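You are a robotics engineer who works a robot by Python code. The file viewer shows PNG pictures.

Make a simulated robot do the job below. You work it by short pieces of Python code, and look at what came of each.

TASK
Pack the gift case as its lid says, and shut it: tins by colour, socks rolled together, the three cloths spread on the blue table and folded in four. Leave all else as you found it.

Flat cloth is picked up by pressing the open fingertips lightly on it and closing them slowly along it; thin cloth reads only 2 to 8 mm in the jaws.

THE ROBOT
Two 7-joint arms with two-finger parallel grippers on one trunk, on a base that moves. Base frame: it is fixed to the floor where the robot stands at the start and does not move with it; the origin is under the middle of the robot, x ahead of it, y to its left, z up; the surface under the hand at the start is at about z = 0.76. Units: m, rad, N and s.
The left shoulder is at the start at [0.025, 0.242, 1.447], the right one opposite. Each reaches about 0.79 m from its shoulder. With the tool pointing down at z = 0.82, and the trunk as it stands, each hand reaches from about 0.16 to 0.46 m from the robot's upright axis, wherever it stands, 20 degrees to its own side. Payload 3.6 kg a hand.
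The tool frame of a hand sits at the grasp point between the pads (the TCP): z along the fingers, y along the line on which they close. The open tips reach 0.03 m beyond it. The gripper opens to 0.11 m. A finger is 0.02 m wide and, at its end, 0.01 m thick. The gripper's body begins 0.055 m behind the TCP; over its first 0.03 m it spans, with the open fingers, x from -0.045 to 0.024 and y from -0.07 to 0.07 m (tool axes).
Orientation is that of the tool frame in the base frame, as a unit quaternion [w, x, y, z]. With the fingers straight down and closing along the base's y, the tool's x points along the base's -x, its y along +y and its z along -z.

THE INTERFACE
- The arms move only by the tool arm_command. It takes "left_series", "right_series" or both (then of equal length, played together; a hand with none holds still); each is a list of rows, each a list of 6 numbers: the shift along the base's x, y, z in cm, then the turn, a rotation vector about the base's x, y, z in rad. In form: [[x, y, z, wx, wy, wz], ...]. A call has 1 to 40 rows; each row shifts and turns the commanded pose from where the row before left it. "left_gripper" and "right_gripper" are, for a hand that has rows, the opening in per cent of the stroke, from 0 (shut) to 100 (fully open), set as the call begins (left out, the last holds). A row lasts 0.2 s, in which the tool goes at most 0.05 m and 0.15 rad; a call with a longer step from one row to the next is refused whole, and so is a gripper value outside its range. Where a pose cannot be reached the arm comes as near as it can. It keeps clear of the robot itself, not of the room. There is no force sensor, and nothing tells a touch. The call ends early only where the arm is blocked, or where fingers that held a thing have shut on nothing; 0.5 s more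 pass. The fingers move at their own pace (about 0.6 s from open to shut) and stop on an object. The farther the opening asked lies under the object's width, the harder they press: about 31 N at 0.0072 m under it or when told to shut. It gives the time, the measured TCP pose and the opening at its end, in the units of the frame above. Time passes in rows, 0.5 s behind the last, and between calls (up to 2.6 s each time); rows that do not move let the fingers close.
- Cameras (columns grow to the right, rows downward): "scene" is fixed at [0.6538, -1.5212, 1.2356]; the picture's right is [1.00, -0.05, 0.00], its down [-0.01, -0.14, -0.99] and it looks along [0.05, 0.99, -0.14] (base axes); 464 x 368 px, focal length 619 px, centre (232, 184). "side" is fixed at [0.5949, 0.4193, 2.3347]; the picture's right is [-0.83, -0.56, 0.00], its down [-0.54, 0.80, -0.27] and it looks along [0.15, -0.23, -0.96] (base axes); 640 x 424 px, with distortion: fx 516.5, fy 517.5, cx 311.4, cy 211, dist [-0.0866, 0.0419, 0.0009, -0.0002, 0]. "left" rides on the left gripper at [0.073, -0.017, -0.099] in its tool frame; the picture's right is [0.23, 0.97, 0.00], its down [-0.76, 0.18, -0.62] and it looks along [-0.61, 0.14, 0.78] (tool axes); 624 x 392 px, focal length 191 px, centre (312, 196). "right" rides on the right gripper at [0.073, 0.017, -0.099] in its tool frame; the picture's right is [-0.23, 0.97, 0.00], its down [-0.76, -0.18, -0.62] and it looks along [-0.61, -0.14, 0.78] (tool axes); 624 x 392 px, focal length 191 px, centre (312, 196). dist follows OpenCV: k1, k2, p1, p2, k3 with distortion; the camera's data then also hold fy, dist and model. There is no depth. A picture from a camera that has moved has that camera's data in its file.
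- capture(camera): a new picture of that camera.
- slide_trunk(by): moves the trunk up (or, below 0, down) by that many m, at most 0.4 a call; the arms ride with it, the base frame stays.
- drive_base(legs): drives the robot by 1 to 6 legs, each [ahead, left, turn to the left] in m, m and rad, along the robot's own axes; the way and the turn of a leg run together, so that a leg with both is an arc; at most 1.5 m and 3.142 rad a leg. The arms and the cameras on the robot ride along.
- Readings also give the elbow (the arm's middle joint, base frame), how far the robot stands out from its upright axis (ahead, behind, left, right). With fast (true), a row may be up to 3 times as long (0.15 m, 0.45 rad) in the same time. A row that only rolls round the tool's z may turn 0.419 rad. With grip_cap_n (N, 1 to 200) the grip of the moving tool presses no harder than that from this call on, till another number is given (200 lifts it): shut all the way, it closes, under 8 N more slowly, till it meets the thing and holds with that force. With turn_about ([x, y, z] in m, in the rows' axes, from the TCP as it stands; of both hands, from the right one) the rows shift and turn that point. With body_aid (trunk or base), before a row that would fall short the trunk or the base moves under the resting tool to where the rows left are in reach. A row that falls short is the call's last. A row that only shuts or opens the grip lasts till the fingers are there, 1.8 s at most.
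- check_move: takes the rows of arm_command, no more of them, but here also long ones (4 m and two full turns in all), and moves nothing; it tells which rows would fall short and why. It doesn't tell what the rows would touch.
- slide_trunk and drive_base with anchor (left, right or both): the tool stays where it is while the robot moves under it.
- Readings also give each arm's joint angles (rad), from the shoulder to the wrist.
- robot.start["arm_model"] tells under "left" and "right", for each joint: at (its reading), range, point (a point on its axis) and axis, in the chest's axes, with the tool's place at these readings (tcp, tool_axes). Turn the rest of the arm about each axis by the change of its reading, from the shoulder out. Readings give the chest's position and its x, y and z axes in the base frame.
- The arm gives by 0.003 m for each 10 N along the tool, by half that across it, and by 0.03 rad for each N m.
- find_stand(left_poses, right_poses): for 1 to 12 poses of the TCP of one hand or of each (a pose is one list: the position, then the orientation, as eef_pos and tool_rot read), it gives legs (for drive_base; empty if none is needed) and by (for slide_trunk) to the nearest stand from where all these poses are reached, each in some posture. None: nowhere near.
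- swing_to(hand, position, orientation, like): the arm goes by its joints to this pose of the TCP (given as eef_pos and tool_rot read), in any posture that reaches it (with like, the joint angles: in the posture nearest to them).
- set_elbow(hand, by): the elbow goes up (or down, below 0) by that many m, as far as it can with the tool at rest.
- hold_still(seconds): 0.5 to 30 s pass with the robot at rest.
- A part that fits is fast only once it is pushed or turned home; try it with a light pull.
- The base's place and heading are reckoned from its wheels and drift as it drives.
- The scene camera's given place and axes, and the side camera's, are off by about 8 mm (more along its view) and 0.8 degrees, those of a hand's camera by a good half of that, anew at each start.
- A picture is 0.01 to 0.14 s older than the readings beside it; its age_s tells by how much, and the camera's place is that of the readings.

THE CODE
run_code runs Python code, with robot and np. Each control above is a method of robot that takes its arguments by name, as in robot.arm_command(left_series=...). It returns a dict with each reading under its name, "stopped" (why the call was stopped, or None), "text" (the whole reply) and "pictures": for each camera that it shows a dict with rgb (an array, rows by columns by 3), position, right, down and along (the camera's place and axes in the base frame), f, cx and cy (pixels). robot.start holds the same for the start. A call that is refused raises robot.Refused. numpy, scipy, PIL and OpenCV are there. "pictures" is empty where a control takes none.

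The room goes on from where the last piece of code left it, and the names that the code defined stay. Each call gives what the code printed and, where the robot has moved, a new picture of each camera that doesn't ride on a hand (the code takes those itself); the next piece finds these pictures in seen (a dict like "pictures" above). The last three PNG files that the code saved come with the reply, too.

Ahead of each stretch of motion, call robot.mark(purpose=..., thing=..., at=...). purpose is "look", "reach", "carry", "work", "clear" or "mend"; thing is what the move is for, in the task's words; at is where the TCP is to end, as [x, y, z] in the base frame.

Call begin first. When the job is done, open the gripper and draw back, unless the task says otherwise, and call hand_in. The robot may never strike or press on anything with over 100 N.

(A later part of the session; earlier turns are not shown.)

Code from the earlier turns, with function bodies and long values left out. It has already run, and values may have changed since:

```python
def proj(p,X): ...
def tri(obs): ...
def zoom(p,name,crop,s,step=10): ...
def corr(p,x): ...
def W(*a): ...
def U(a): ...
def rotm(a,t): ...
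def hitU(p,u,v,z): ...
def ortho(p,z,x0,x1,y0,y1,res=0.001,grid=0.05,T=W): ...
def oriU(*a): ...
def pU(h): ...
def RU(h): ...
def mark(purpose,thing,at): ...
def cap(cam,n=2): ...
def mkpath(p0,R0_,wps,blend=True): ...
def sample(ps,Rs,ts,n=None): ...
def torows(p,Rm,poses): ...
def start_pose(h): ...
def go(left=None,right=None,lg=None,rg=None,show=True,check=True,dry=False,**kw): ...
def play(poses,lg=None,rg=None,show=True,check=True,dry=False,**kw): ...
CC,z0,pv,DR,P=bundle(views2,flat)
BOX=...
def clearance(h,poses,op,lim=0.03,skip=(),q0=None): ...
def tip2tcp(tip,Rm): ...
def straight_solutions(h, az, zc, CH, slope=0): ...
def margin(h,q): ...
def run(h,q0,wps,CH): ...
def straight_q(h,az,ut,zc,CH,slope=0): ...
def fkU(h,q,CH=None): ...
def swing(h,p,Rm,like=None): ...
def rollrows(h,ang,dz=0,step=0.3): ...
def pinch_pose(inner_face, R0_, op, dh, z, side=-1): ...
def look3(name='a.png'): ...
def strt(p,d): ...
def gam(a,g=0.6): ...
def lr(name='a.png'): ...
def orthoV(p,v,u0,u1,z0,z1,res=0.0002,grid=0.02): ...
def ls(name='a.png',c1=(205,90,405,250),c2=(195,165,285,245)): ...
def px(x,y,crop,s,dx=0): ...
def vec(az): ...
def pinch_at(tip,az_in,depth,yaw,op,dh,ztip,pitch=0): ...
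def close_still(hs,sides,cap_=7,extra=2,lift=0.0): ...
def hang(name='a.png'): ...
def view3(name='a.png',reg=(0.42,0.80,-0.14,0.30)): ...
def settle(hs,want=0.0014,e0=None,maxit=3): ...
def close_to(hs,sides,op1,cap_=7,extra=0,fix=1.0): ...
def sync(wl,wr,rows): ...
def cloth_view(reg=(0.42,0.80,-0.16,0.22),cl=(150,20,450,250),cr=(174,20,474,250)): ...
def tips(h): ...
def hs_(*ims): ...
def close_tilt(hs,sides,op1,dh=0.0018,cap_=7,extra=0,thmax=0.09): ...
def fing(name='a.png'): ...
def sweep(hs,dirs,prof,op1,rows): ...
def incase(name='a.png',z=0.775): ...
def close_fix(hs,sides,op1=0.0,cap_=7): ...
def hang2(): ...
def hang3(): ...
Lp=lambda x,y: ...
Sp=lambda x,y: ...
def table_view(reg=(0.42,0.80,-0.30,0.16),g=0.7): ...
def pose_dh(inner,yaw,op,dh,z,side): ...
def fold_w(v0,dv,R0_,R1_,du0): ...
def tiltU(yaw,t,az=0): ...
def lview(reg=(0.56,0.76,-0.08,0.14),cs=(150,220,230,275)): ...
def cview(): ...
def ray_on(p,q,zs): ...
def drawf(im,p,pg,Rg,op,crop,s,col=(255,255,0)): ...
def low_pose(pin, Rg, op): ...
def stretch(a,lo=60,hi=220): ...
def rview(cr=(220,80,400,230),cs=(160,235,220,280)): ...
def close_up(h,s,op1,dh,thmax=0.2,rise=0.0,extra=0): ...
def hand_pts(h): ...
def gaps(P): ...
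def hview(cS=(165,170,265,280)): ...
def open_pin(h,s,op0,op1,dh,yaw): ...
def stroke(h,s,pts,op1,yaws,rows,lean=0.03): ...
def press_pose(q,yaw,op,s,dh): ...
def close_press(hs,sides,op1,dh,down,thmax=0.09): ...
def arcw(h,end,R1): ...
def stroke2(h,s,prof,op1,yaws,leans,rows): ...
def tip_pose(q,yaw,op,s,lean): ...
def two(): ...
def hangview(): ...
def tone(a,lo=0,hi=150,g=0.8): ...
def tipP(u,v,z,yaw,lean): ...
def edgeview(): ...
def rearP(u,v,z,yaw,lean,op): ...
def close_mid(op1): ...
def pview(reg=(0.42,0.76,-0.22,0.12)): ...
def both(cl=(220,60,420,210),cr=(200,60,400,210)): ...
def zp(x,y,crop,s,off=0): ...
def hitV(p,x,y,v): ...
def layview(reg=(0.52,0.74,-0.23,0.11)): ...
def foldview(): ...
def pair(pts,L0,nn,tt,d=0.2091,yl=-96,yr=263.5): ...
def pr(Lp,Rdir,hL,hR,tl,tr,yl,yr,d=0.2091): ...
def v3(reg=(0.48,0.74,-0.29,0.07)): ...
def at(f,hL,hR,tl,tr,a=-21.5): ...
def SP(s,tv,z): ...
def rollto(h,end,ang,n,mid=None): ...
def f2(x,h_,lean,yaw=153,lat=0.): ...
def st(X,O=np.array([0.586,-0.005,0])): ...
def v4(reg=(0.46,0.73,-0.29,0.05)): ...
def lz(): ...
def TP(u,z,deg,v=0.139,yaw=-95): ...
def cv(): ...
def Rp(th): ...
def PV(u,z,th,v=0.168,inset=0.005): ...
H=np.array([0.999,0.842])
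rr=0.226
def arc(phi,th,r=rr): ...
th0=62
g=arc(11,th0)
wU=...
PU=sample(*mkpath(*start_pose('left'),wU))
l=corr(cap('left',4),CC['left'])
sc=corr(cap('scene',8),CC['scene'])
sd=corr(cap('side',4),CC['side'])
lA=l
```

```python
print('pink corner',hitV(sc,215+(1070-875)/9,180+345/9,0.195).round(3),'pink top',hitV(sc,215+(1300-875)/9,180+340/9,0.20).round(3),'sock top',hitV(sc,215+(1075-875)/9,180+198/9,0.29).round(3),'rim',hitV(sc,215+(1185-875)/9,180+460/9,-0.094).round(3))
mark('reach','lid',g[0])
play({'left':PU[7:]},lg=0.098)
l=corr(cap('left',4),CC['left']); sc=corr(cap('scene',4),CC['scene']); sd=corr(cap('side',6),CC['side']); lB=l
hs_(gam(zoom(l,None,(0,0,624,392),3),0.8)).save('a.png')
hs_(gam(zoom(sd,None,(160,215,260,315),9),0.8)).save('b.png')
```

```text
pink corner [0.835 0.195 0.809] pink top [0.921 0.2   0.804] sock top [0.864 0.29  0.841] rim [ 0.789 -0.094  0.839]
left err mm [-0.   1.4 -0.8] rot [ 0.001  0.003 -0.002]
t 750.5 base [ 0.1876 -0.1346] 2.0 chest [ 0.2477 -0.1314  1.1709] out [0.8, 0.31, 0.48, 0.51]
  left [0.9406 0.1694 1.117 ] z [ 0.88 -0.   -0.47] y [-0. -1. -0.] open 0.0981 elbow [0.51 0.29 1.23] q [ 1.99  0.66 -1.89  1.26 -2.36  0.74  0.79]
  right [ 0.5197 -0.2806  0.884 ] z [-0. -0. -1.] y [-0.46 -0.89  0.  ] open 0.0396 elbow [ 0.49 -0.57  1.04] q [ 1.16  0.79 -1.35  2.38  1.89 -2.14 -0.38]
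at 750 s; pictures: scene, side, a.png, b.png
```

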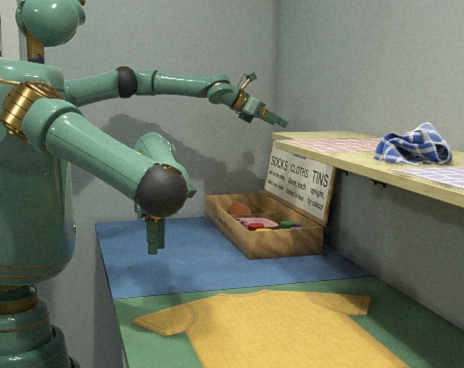

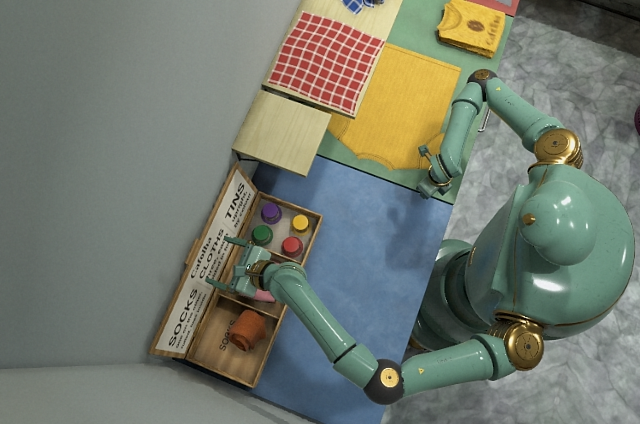

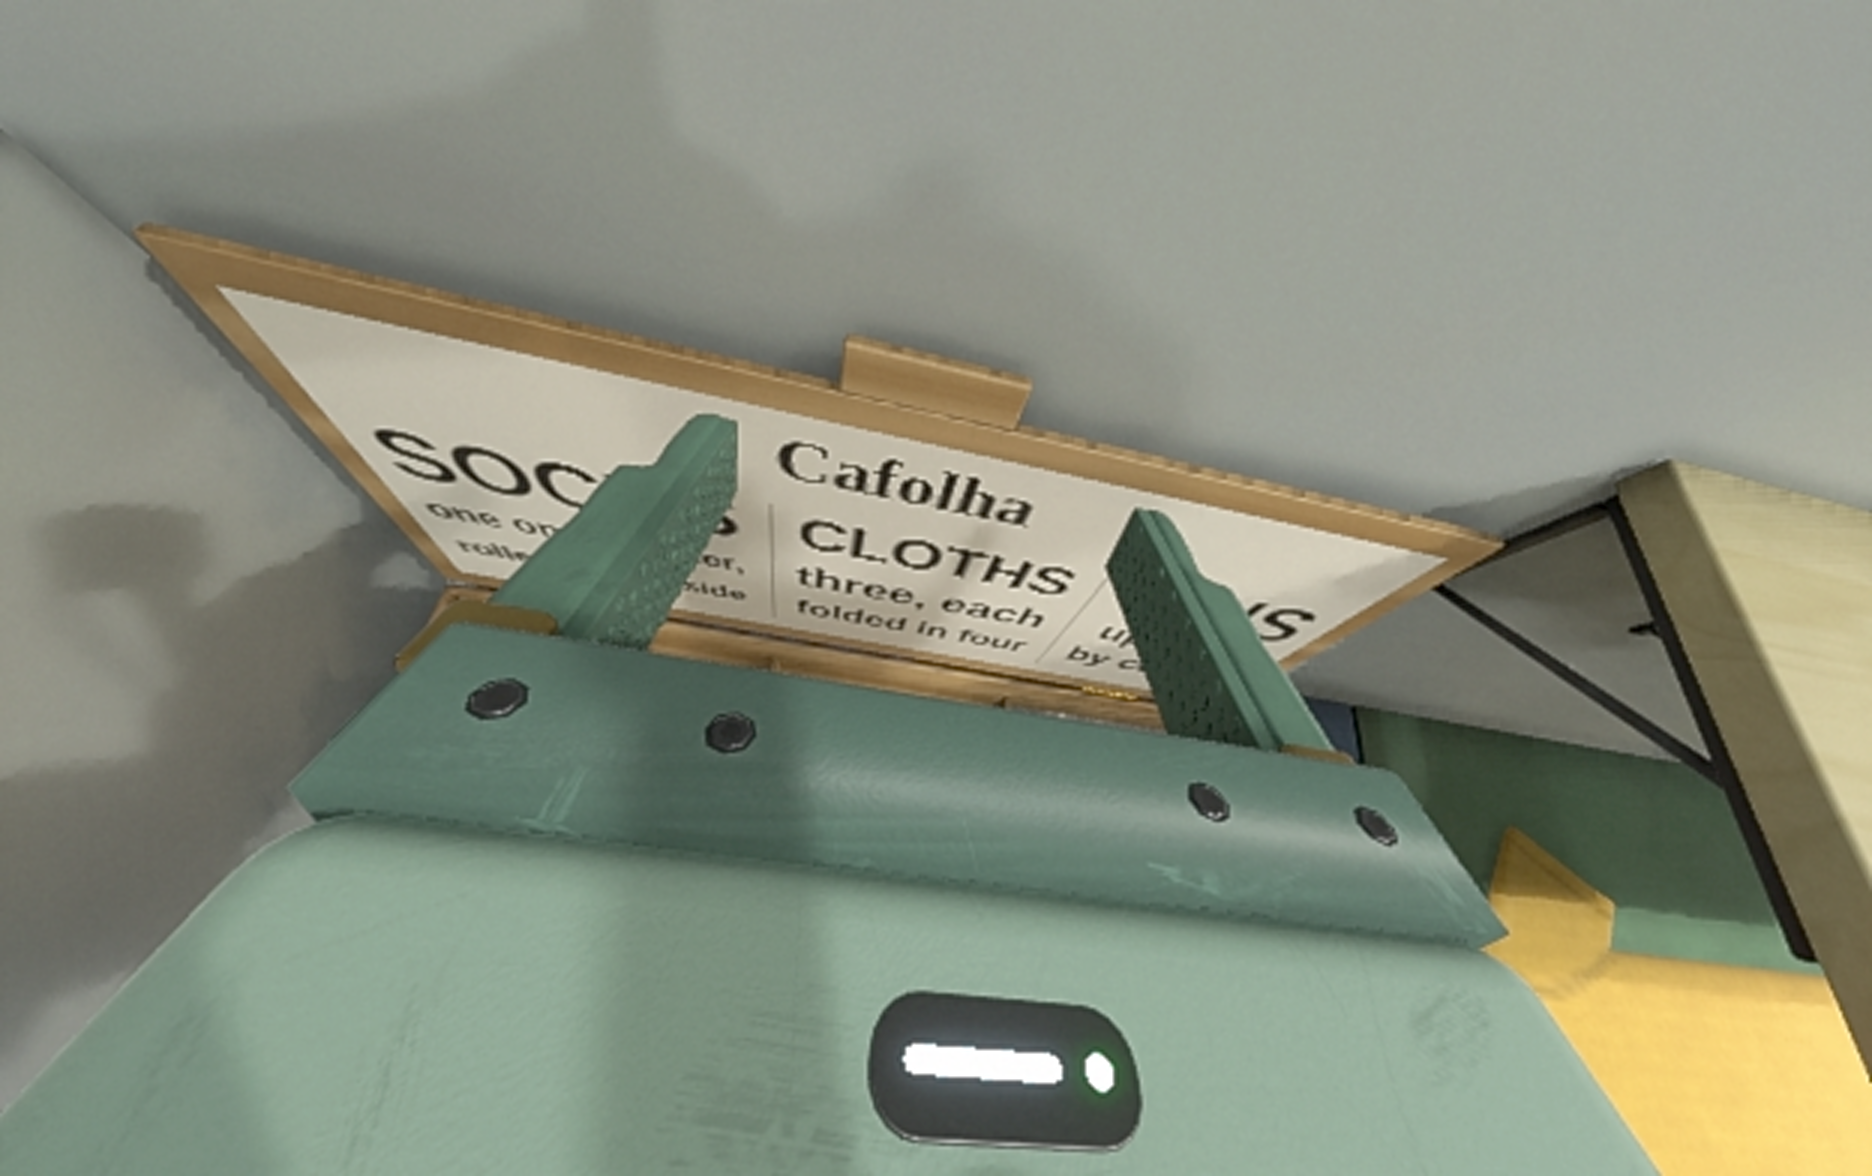

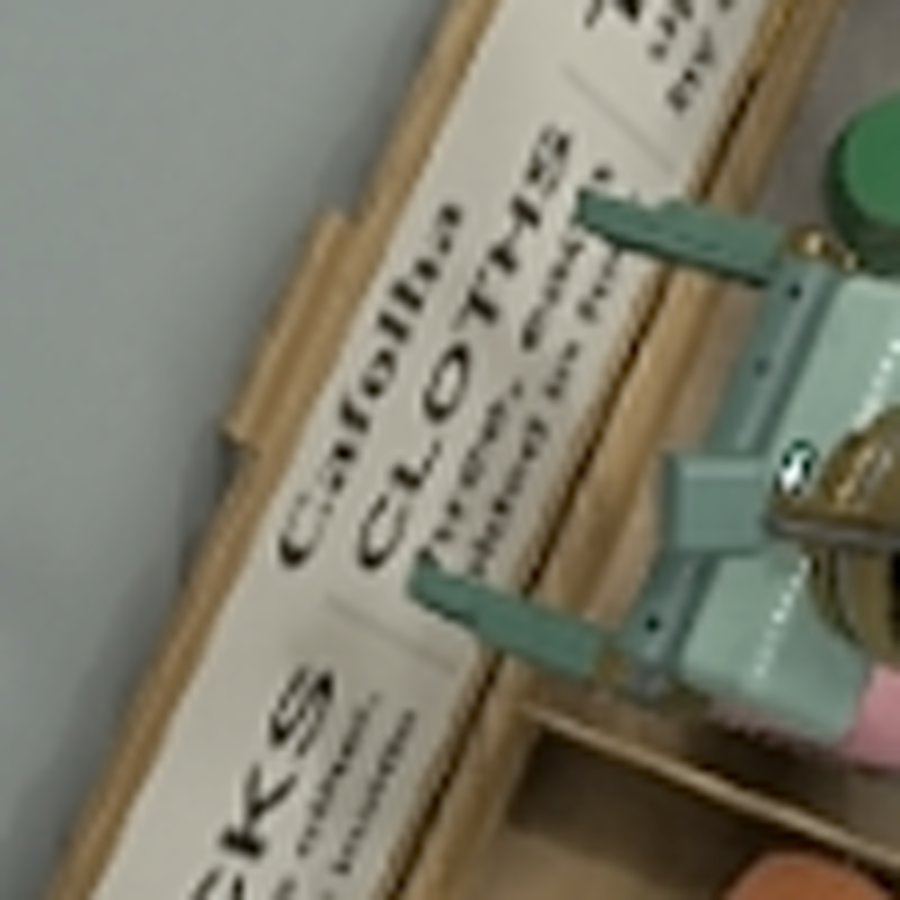

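```python
def zz_(p,crop,s): return gam(zoom(p,None,crop,s),0.8)
hs_(zz_(lB,(268,100,358,155),11),zz_(lB,(465,160,520,200),15)).save('a.png')
hs_(zz_(lA,(495,235,550,285),12),zz_(lA,(355,140,405,225),7),zz_(lB,(330,205,390,245),12)).save('b.png')
pts={'label TR':((1558,785),(1443,558)),'lid TR':((1603,821),(1500,548)),'line bot':((1150,462),(1037,662)),'hinge a':((1122,528),(1082,689))}
for k,(a_,b_) in pts.items():
    X,res=tri([(lA,a_[0]/3,a_[1]/3),(lB,b_[0]/3,b_[1]/3)]); print(k,U(X).round(4),res)
```

```text
label TR [ 1.0332 -0.0797  1.0371] [0.0003, 0.0003]
lid TR [ 1.0336 -0.0908  1.0526] [0.0004, 0.0004]
line bot [1.0067 0.0567 0.8672] [0.0006, 0.0006]
hinge a [0.9989 0.0123 0.8442] [0.0007, 0.0007]
at 750 s; pictures: a.png, b.png
```

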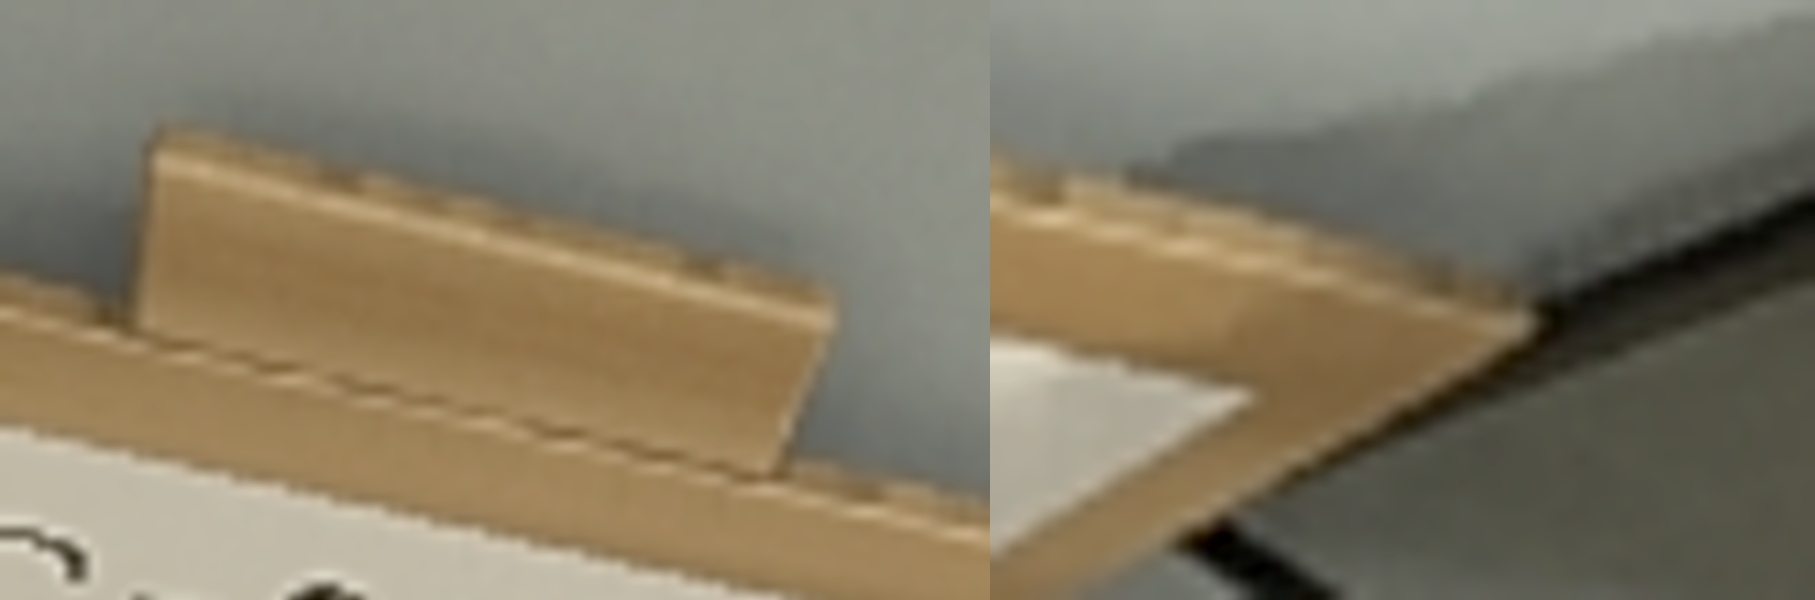

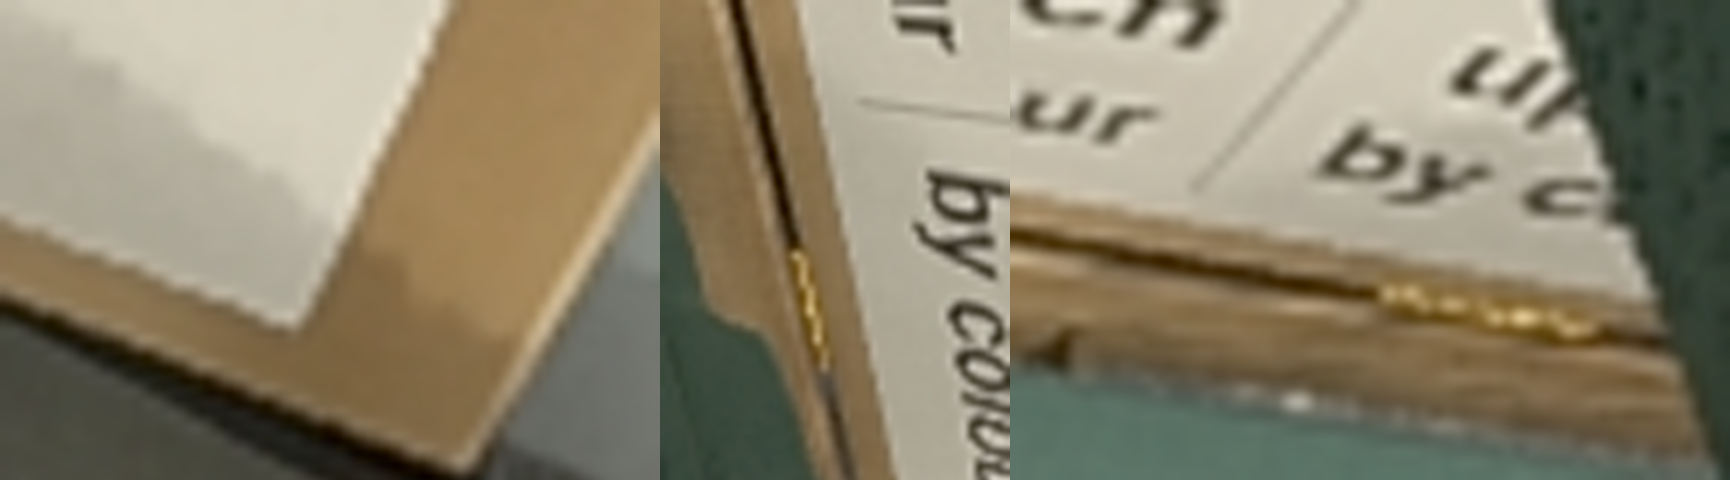

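```python
def hitP(p,x,y,p0,nrm):
    a=hitU(p,x,y,0.9); b=hitU(p,x,y,1.0); t=((p0-a)@nrm)/((b-a)@nrm); return a+(b-a)*t
X,res=tri([(lA,495+298/12,235+332/12),(lB,465+(1252-990)/15,160+396/15)]); print('label',U(X).round(4),res)
X,res=tri([(lA,495+466/12,235+470/12),(lB,465+(1535-990)/15,160+325/15)]); print('lid',U(X).round(4),res)
ph=np.radians(9.5); nrm=np.array([np.cos(ph),0,-np.sin(ph)]); p0=np.array([1.0335,0,1.040])
for k,(x,y) in dict(TL=(155,152),TR=(833,322),BL=(138,325),BR=(778,475)).items():
    print(k,hitP(lB,268+x/11,100+y/11,p0,nrm).round(4))
print('lid TL',hitP(lB,137/3,233/3,p0,nrm).round(4))
for k,(a_,b_) in dict(TL=((155,152),(165+292/14,225+528/14)),TR=((833,322),(165+458/14,225+198/14))).items():
    X,res=tri([(lB,268+a_[0]/11,100+a_[1]/11),(sd,*b_)]); print('with side',k,U(X).round(4),res)
print('wall from shelf corner',hitU(lB,1672/3,460/3,1.102).round(4))
```

```text
label [ 1.0325 -0.0807  1.038 ] [0.0001, 0.0001]
lid [ 1.0359 -0.0948  1.0522] [0.0, 0.0]
TL [1.0395 0.2047 1.0757]
TR [1.0393 0.1375 1.0748]
BL [1.0362 0.2047 1.056 ]
BR [1.0361 0.1364 1.0554]
lid TL [1.0359 0.4315 1.0544]
with side TL [1.0454 0.205  1.07  ] [0.0004, 0.0004]
with side TR [1.0417 0.1379 1.0728] [0.0011, 0.0011]
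wall from shelf corner [ 1.052  -0.1131  1.102 ]
at 750 s; pictures: none, as the robot has not moved
```

```python
H=np.array([1.000,0.843]); rr=0.228
def arc(phi,th,r=rr,v=0.1697): return PV(H[0]+r*np.sin(np.radians(phi)),H[1]+r*np.cos(np.radians(phi)),th,v=v)
g=arc(10.5,62); print(g[0]+g[1][:,2]*0.025)
go(left=[(g[0]-g[1][:,2]*0.012+[0,0,0.001],g[1],0.03)],lg=0.088)
l=corr(cap('left',4),CC['left']); sd=corr(cap('side',6),CC['side']); lC=l
hs_(gam(zoom(l,None,(240,110,400,190),7),0.8),gam(zoom(sd,None,(170,228,220,288),10),0.8)).save('a.png')
```

```text
[1.0415 0.1697 1.0672]
left err mm [ 0.2  1.3 -0.9] rot [ 0.001  0.005 -0.002]
t 751.5 base [ 0.1876 -0.1346] 2.1 chest [ 0.2477 -0.1314  1.1709] out [0.86, 0.31, 0.4, 0.51]
  left [1.0091 0.171  1.0847] z [ 0.88 -0.   -0.47] y [-0. -1. -0.] open 0.0882 elbow [0.55 0.21 1.19] q [ 1.81  0.38 -1.79  0.67 -1.97  0.57  0.37]
  right [ 0.5197 -0.2805  0.8841] z [-0. -0. -1.] y [-0.46 -0.89  0.  ] open 0.0396 elbow [ 0.49 -0.57  1.04] q [ 1.16  0.79 -1.35  2.38  1.89 -2.14 -0.38]
at 751 s; pictures: scene, side, a.png
```

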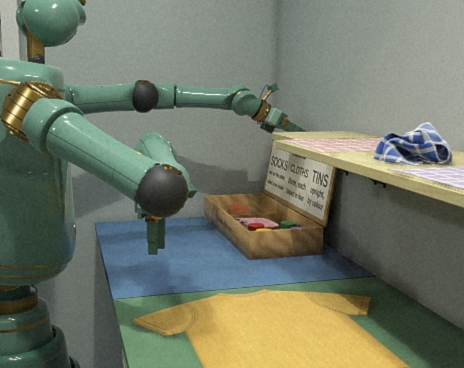

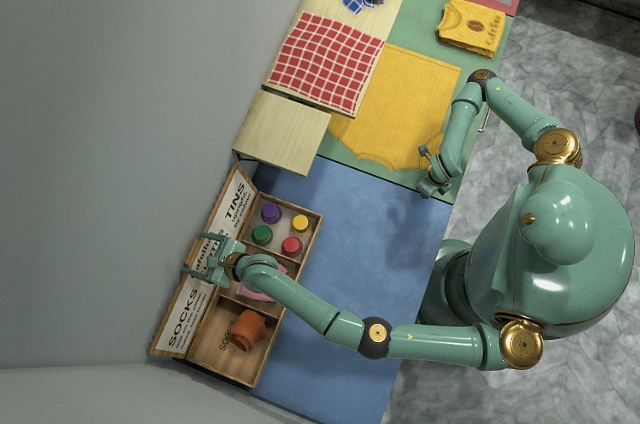

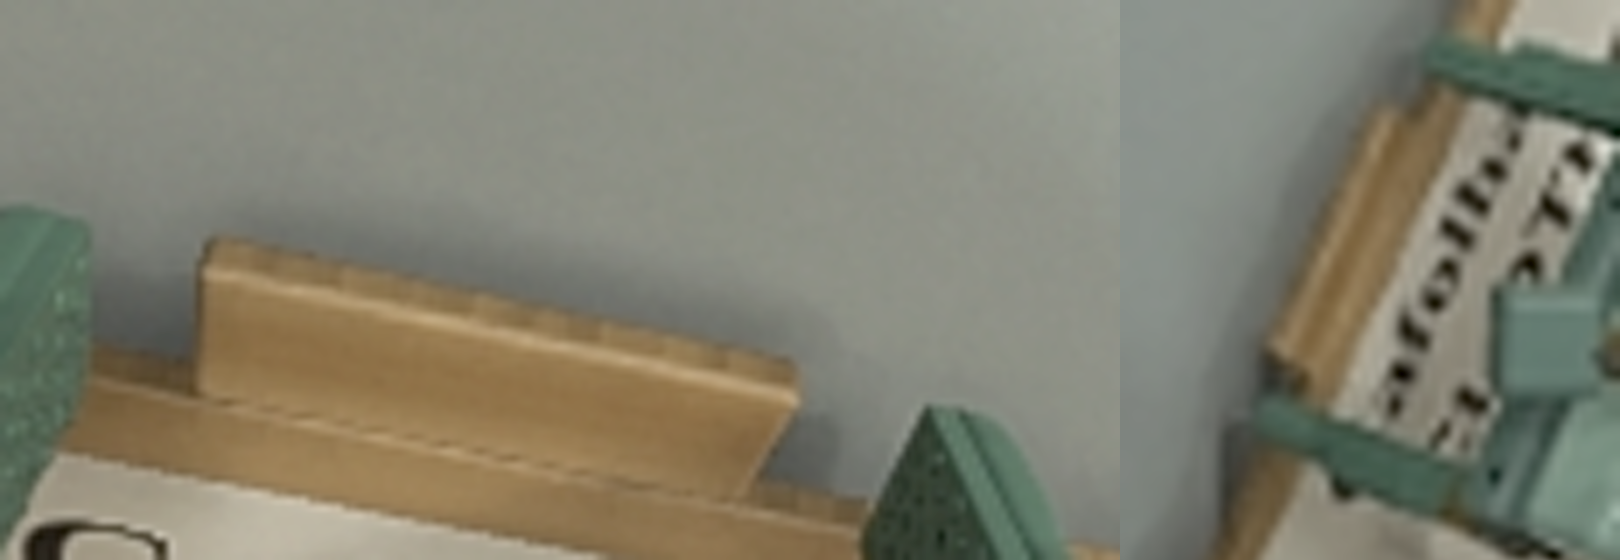

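```python
for k,(a_,b_) in dict(TL=((155,152),(205,268)),TR=((833,322),(799,400)),BL=((138,325),(198,395)),BR=((778,475),(746,497)),TLback=((165,125),(215,238)),TRback=((835,292),(797,366))).items():
    X,res=tri([(lB,268+a_[0]/11,100+a_[1]/11),(lC,240+b_[0]/7,110+b_[1]/7)]); print(k,U(X).round(4),res)
p_,R_=pU('left'),RU('left')
for s_ in(1,-1):
    for x in(0.01,-0.01):
        c=p_+R_@np.array([x,s_*0.044,0.03]); q_=proj(lC,W(c))[0]; print(s_,x,c.round(4),((q_-[240,110])*7).round(0))
```

```text
TL [1.0391 0.2051 1.0763] [0.0005, 0.0005]
TR [1.0419 0.1371 1.0717] [0.0007, 0.0007]
BL [1.0346 0.2051 1.0578] [0.0005, 0.0005]
BR [1.0408 0.1352 1.0495] [0.0006, 0.0006]
TLback [1.044 0.205 1.075] [0.0005, 0.0005]
TRback [1.0485 0.1363 1.0691] [0.0008, 0.0008]
1 0.01 [1.0402 0.1269 1.0792] [919. 395.]
1 -0.01 [1.0307 0.127  1.0616] [850. 538.]
-1 0.01 [1.0403 0.2149 1.0793] [115. 222.]
-1 -0.01 [1.0309 0.215  1.0617] [106. 390.]
at 751 s; pictures: none, as the robot has not moved
```

```python
rr=0.231
g=arc(10.4,62,r=rr)
go(left=[(g[0],g[1],0.008)],show=False)
print((pU('left')-g[0]).round(4))
r=play({'left':[g]*3},lg=0,grip_cap_n=12)
l=corr(cap('left',4),CC['left']); sd=corr(cap('side',6),CC['side'])
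hs_(gam(zoom(l,None,(240,120,400,200),7),0.8),gam(zoom(sd,None,(170,228,220,288),10),0.8)).save('a.png')
```

```text
[-0.0001  0.0011 -0.0005]
left err mm [-0.1  1.3 -0.7] rot [ 0.003  0.002 -0.001]
t 754.3 base [ 0.1876 -0.1346] 2.0 chest [ 0.2474 -0.1315  1.171 ] out [0.87, 0.31, 0.37, 0.51]
  left [1.0196 0.171  1.0812] z [ 0.88  0.   -0.47] y [-0. -1. -0.] open 0.0699 elbow [0.56 0.19 1.18] q [ 1.78  0.3  -1.73  0.49 -1.86  0.56  0.19]
  right [ 0.5196 -0.2807  0.884 ] z [-0. -0. -1.] y [-0.46 -0.89  0.  ] open 0.0396 elbow [ 0.49 -0.57  1.04] q [ 1.16  0.79 -1.35  2.38  1.89 -2.14 -0.38]
at 754 s; pictures: scene, side, a.png
```

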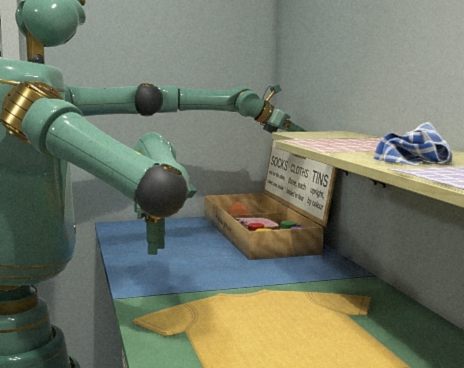

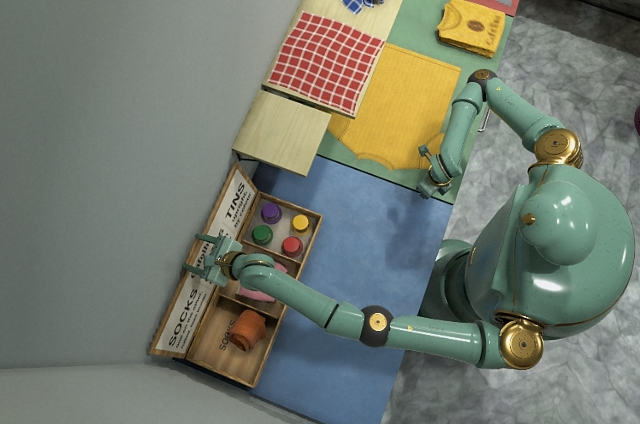

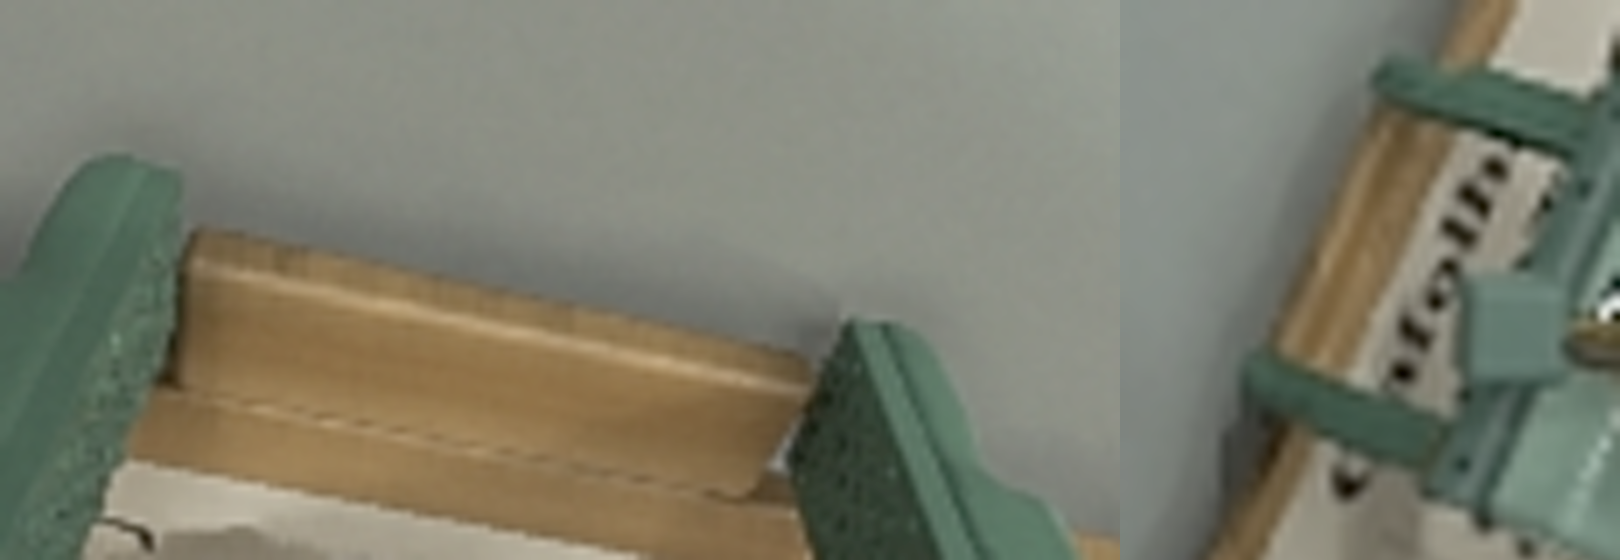

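```python
lD=corr(cap('left',10),CC['left'])
hs_(gam(zoom(lD,None,(250,135,285,190),16),0.7),gam(zoom(lD,None,(338,155,378,200),20),0.7)).save('a.png')
p_,R_=pU('left'),RU('left')
for s_ in(1,-1):
    for x in(0.01,-0.01):
        c=p_+R_@np.array([x,s_*0.035,0.03]); q_=proj(lD,W(c))[0]; print(s_,x,c.round(4),((q_-[240,120])*7).round(0))
for k,(x,y),v in [('TL',(188,263),0.206),('TLb',(200,232),0.206),('BL',(182,388),0.206),('TR',(808,392),0.136),('TRb',(803,356),0.136),('BR',(746,497),0.136),('fingerR top',(850,322),0.136),('fingerR low',(788,462),0.136),('fingerL top',(181,172),0.206),('fingerL low',(165,340),0.206)]:
    print(k,hitV(lD,240+x/7,120+y/7,v).round(4))
```

```text
1 0.01 [1.0507 0.136  1.0758] [844. 309.]
1 -0.01 [1.0413 0.1361 1.0581] [780. 454.]
-1 0.01 [1.0508 0.206  1.076 ] [206. 170.]
-1 -0.01 [1.0413 0.2061 1.0583] [190. 336.]
TL [1.0412 0.206  1.0731]
TLb [1.0472 0.206  1.0701]
BL [1.0365 0.206  1.0548]
TR [1.0454 0.136  1.066 ]
TRb [1.0514 0.136  1.0642]
BR [1.0406 0.136  1.0467]
fingerR top [1.0482 0.136  1.0772]
fingerR low [1.039  0.136  1.0605]
fingerL top [1.0399 0.206  1.0898]
fingerL low [1.0308 0.206  1.075 ]
at 754 s; pictures: a.png
```

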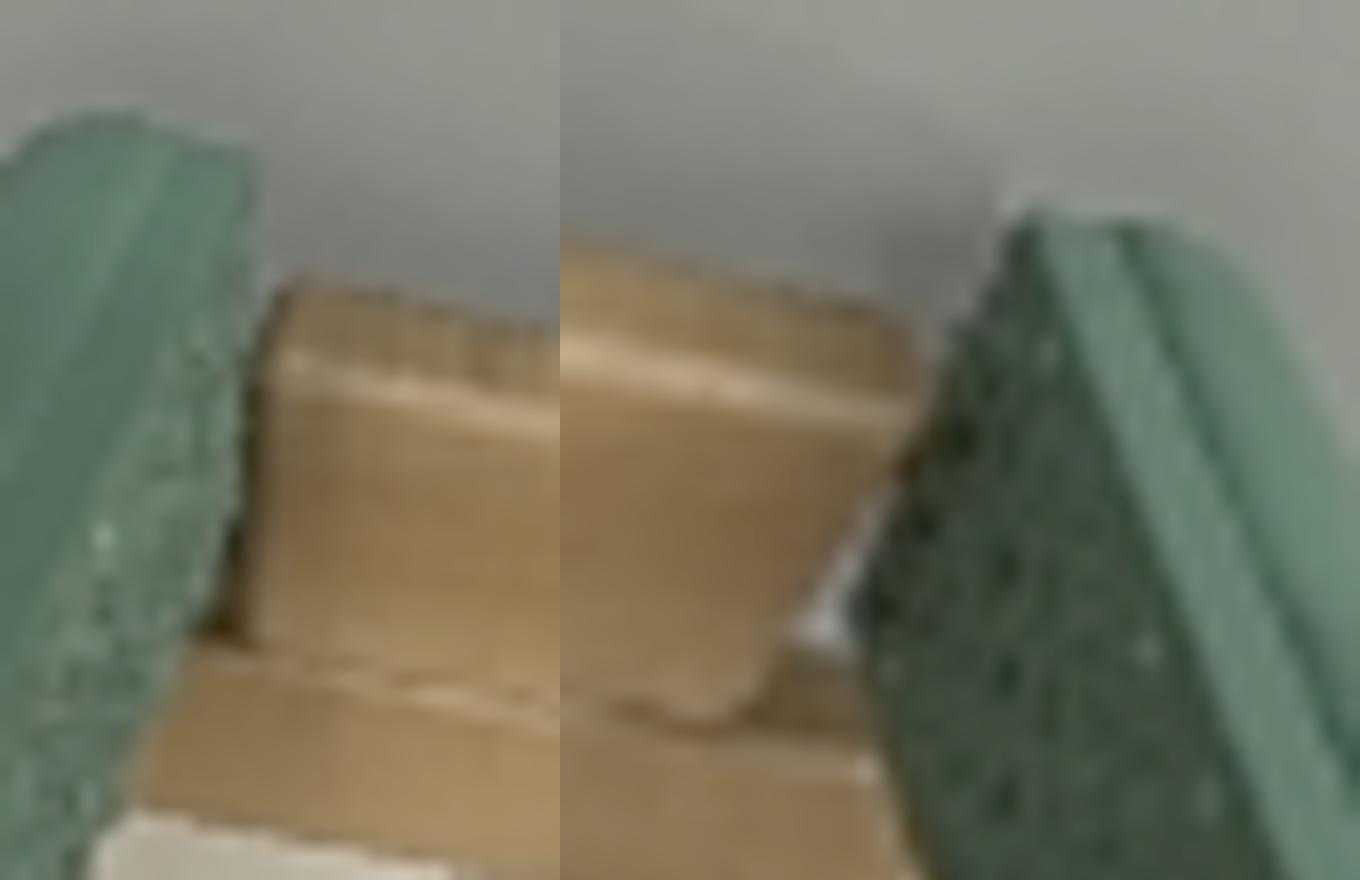

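```python
p0_,R0_=start_pose('left'); piv=p0_+R0_@np.array([-0.002,0,0.029]); print(piv,np.hypot(*(piv[[0,2]]-H)),np.degrees(np.arctan2(*(piv[[0,2]]-H))))
r0=np.hypot(*(piv[[0,2]]-H)); ph0=np.degrees(np.arctan2(*(piv[[0,2]]-H)))
def arc2_(phi,dz=0):
    f=np.clip((ph0-phi)/55,0,1); th=np.interp(phi,[-90,-45,ph0],[42,58,62]); R1=Rp(th); r=r0+(0.2255-r0)*f
    X=np.array([H[0]+r*np.sin(np.radians(phi)),0.1697,H[1]+r*np.cos(np.radians(phi))+dz])
    return (X-R1@np.array([-0.002*(1-f),0,0.029-0.005*f]),R1)
A1=[arc2_(p) for p in (ph0-1.5,ph0-5,ph0-10,-5,-12,-19)]
A2=[arc2_(p) for p in (-26,-34,-42,-50,-58,-66,-73,-79,-83)]
o=clearance('left',A1+A2+[arc2_(-90)],0.07); print(max(x[2][3][1] for x in o)); play({'left':A1+A2+[arc2_(-90)]},dry=True)
mark('work','lid',arc2_(-90)[0])
play({'left':A1},lg=0,grip_cap_n=14)
def lv():
    l=corr(cap('left',4),CC['left']); sc=corr(cap('scene',6),CC['scene'])
    hs_(gam(zoom(l,None,(230,110,400,210),6),0.8),gam(zoom(sc,None,(190,130,340,265),5),0.8)).save('a.png'); return l,sc
l,sc=lv()
```

```text
[1.0443 0.1697 1.0666] 0.22790671834075574 11.206524018996802
left 16 rows; ik err 0.0019 end q [ 1.69  0.92 -2.07  1.83 -2.85  0.9   1.23] elbow [0.46 0.35 1.15] {('back', 'hand'): (0.011, 0), ('lid', 'hand'): (0.01, 0), ('caseF', 'hand'): (0.008, 15)}
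0.3629589286106781
CHECK 16 rows: left hand would fall short: row 13 (row 13: joint 5 at its end (1 is at the shoulder); short by 0.01 m and 0.017 rad; another posture of the arm reaches the last pose; with body_aid the robot looks for a place from which the rows are in reach)
left err mm [-2.5  0.3  1. ] rot [-0.007 -0.006 -0.003]
t 755.9 base [ 0.1876 -0.1346] 2.0 chest [ 0.2468 -0.1316  1.1711] out [0.76, 0.31, 0.51, 0.51]
  left [0.9015 0.17   1.0722] z [ 0.87 -0.01 -0.5 ] y [-0.   -1.    0.01] open 0.0699 elbow [0.49 0.32 1.21] q [ 1.96  0.77 -1.93  1.48 -2.54  0.78  0.98]
  right [ 0.5191 -0.2805  0.8843] z [-0. -0. -1.] y [-0.46 -0.89  0.  ] open 0.0396 elbow [ 0.49 -0.57  1.04] q [ 1.16  0.79 -1.34  2.38  1.9  -2.14 -0.38]
at 756 s; pictures: scene, side, a.png
```

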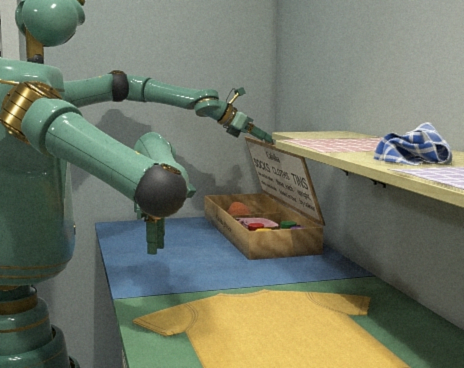

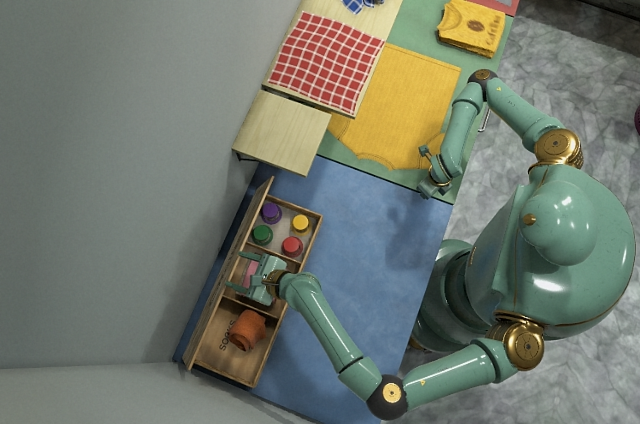

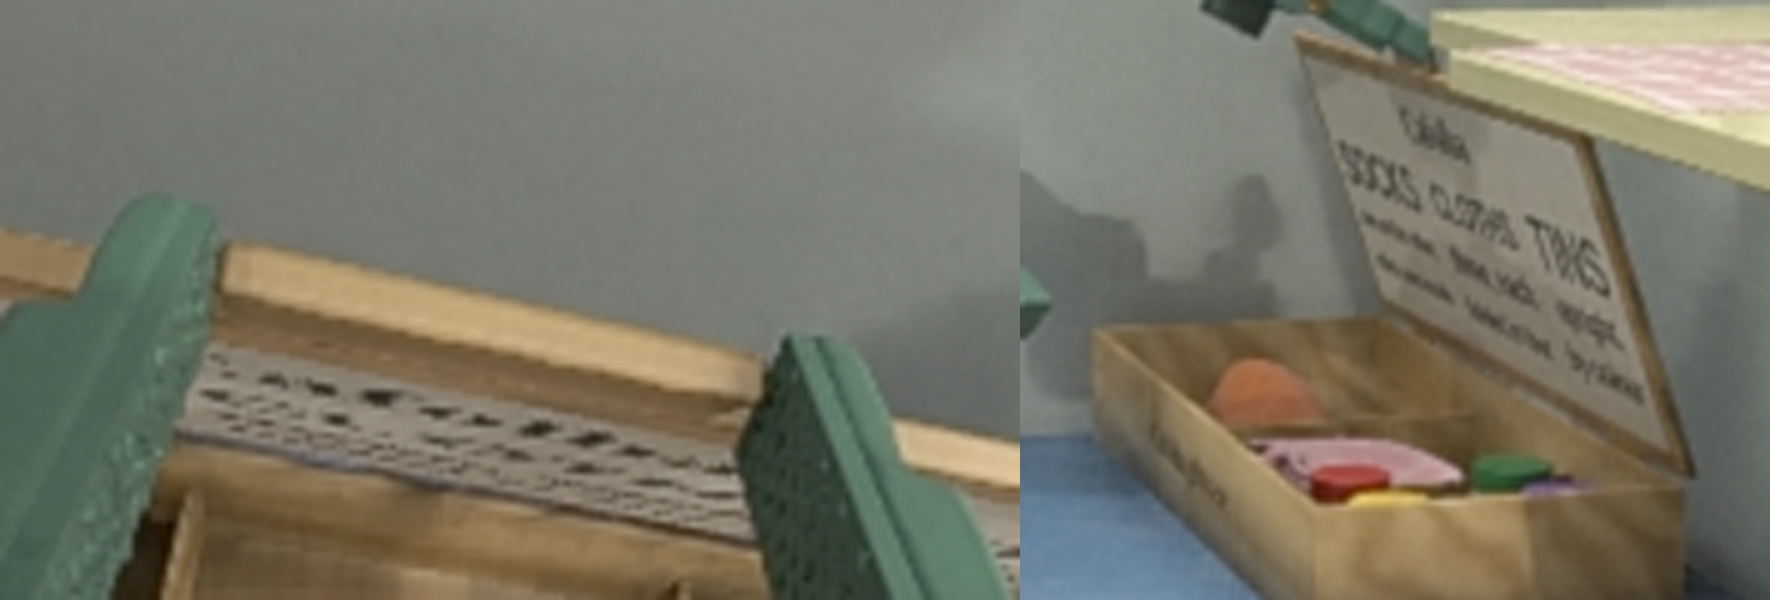

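```python
th_now=np.interp(-19,[-90,-45,ph0],[42,58,62])
def arc2_(phi,dz=0):
    f=np.clip((ph0-phi)/55,0,1); th=np.interp(phi,[-90,-50,-19],[32,48,th_now]); R1=Rp(th); r=r0+(0.2255-r0)*f
    X=np.array([H[0]+r*np.sin(np.radians(phi)),0.1697,H[1]+r*np.cos(np.radians(phi))+dz])
    return (X-R1@np.array([-0.002*(1-f),0,0.029-0.005*f]),R1)
A2=[arc2_(p) for p in (-25,-32,-39,-46,-53,-60)]; A3=[arc2_(p) for p in (-67,-74,-80,-85,-88)]
o=clearance('left',A2+A3+[arc2_(-90)],0.07); print(max(x[2][3][1] for x in o)); 
c=robot.check_move(left_series=torows(*start_pose('left'),A2+A3+[arc2_(-90)])); print(c['text'])
if 'every row' in c['text']:
    play({'left':A2}); l,sc=lv()
```

```text
left 12 rows; ik err 0.0002 end q [ 1.78  0.86 -2.11  1.74 -2.47  0.9   0.99] elbow [0.47 0.34 1.16] {('caseF', 'hand'): (0.006, 11)}
0.3540270440570559
every row is in reach
left err mm [-2.3  0.6 -0.7] rot [-0.005  0.001 -0.005]
t 757.6 base [ 0.1876 -0.1346] 2.0 chest [ 0.2471 -0.1316  1.1716] out [0.64, 0.31, 0.55, 0.51]
  left [0.7857 0.1703 0.9723] z [ 0.69 -0.01 -0.72] y [-0.01 -1.    0.  ] open 0.0699 elbow [0.45 0.36 1.2 ] q [ 1.97  0.94 -2.08  1.87 -2.55  0.96  1.  ]
  right [ 0.5194 -0.2807  0.8842] z [-0. -0. -1.] y [-0.46 -0.89  0.  ] open 0.0396 elbow [ 0.49 -0.57  1.04] q [ 1.16  0.79 -1.35  2.38  1.89 -2.14 -0.38]
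at 758 s; pictures: scene, side, a.png
```

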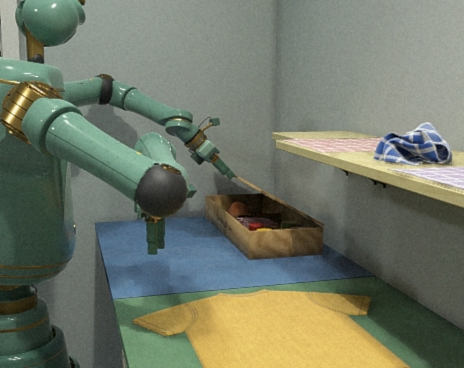

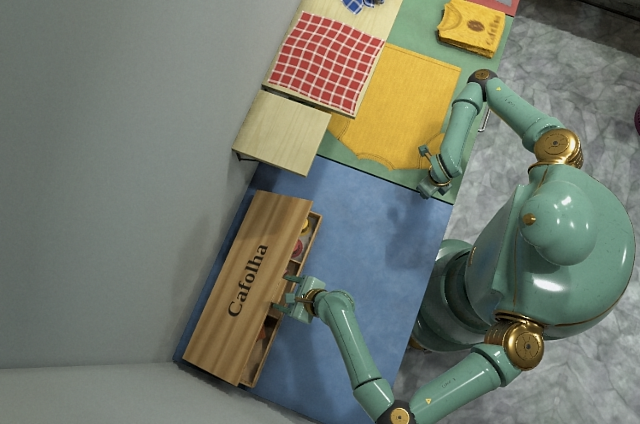

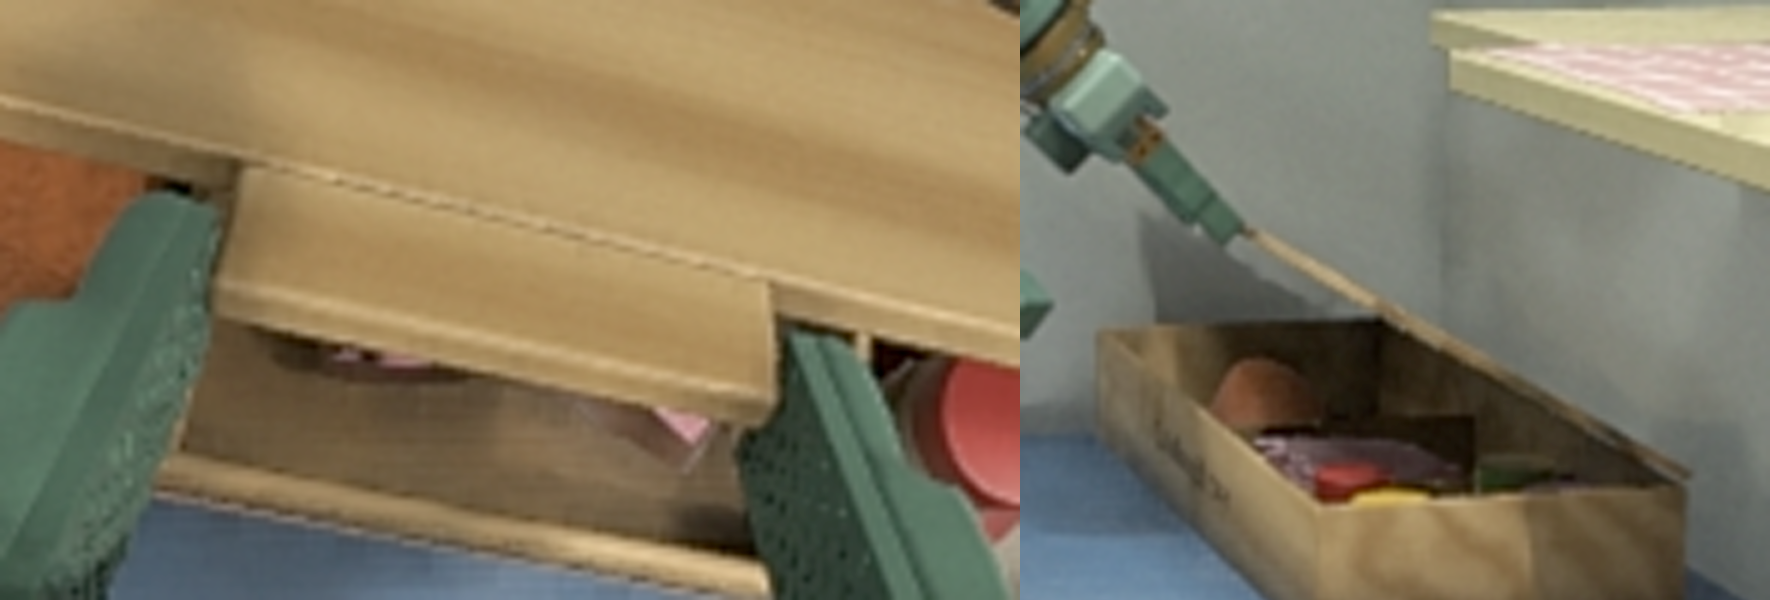

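```python
play({'left':A3+[arc2_(-89.5)]})
def shutview():
    l=corr(cap('left',4),CC['left']); sc=corr(cap('scene',12),CC['scene']); r_=corr(cap('right',4),CC['right'])
    hs_(gam(zoom(l,None,(200,100,440,230),4),0.8),gam(zoom(r_,None,(0,0,312,196),3),0.8)).save('a.png')
    hs_(gam(zoom(sc,None,(195,180,335,265),13),0.8)).save('b.png'); return l,sc,r_
l,sc,r_=shutview()
```

```text
left err mm [-1.2  1.  -0.7] rot [-0.008  0.005 -0.005]
t 759.4 base [ 0.1876 -0.1346] 2.0 chest [ 0.2474 -0.1314  1.1718] out [0.61, 0.31, 0.54, 0.51]
  left [0.7605 0.1707 0.8646] z [ 0.53 -0.01 -0.85] y [-0.   -1.    0.01] open 0.0699 elbow [0.47 0.34 1.17] q [ 1.79  0.87 -2.12  1.74 -2.46  0.89  0.98]
  right [ 0.5197 -0.2803  0.8842] z [-0. -0. -1.] y [-0.46 -0.89  0.  ] open 0.0396 elbow [ 0.49 -0.57  1.04] q [ 1.16  0.79 -1.35  2.38  1.89 -2.13 -0.38]
at 759 s; pictures: scene, side, a.png, b.png
```

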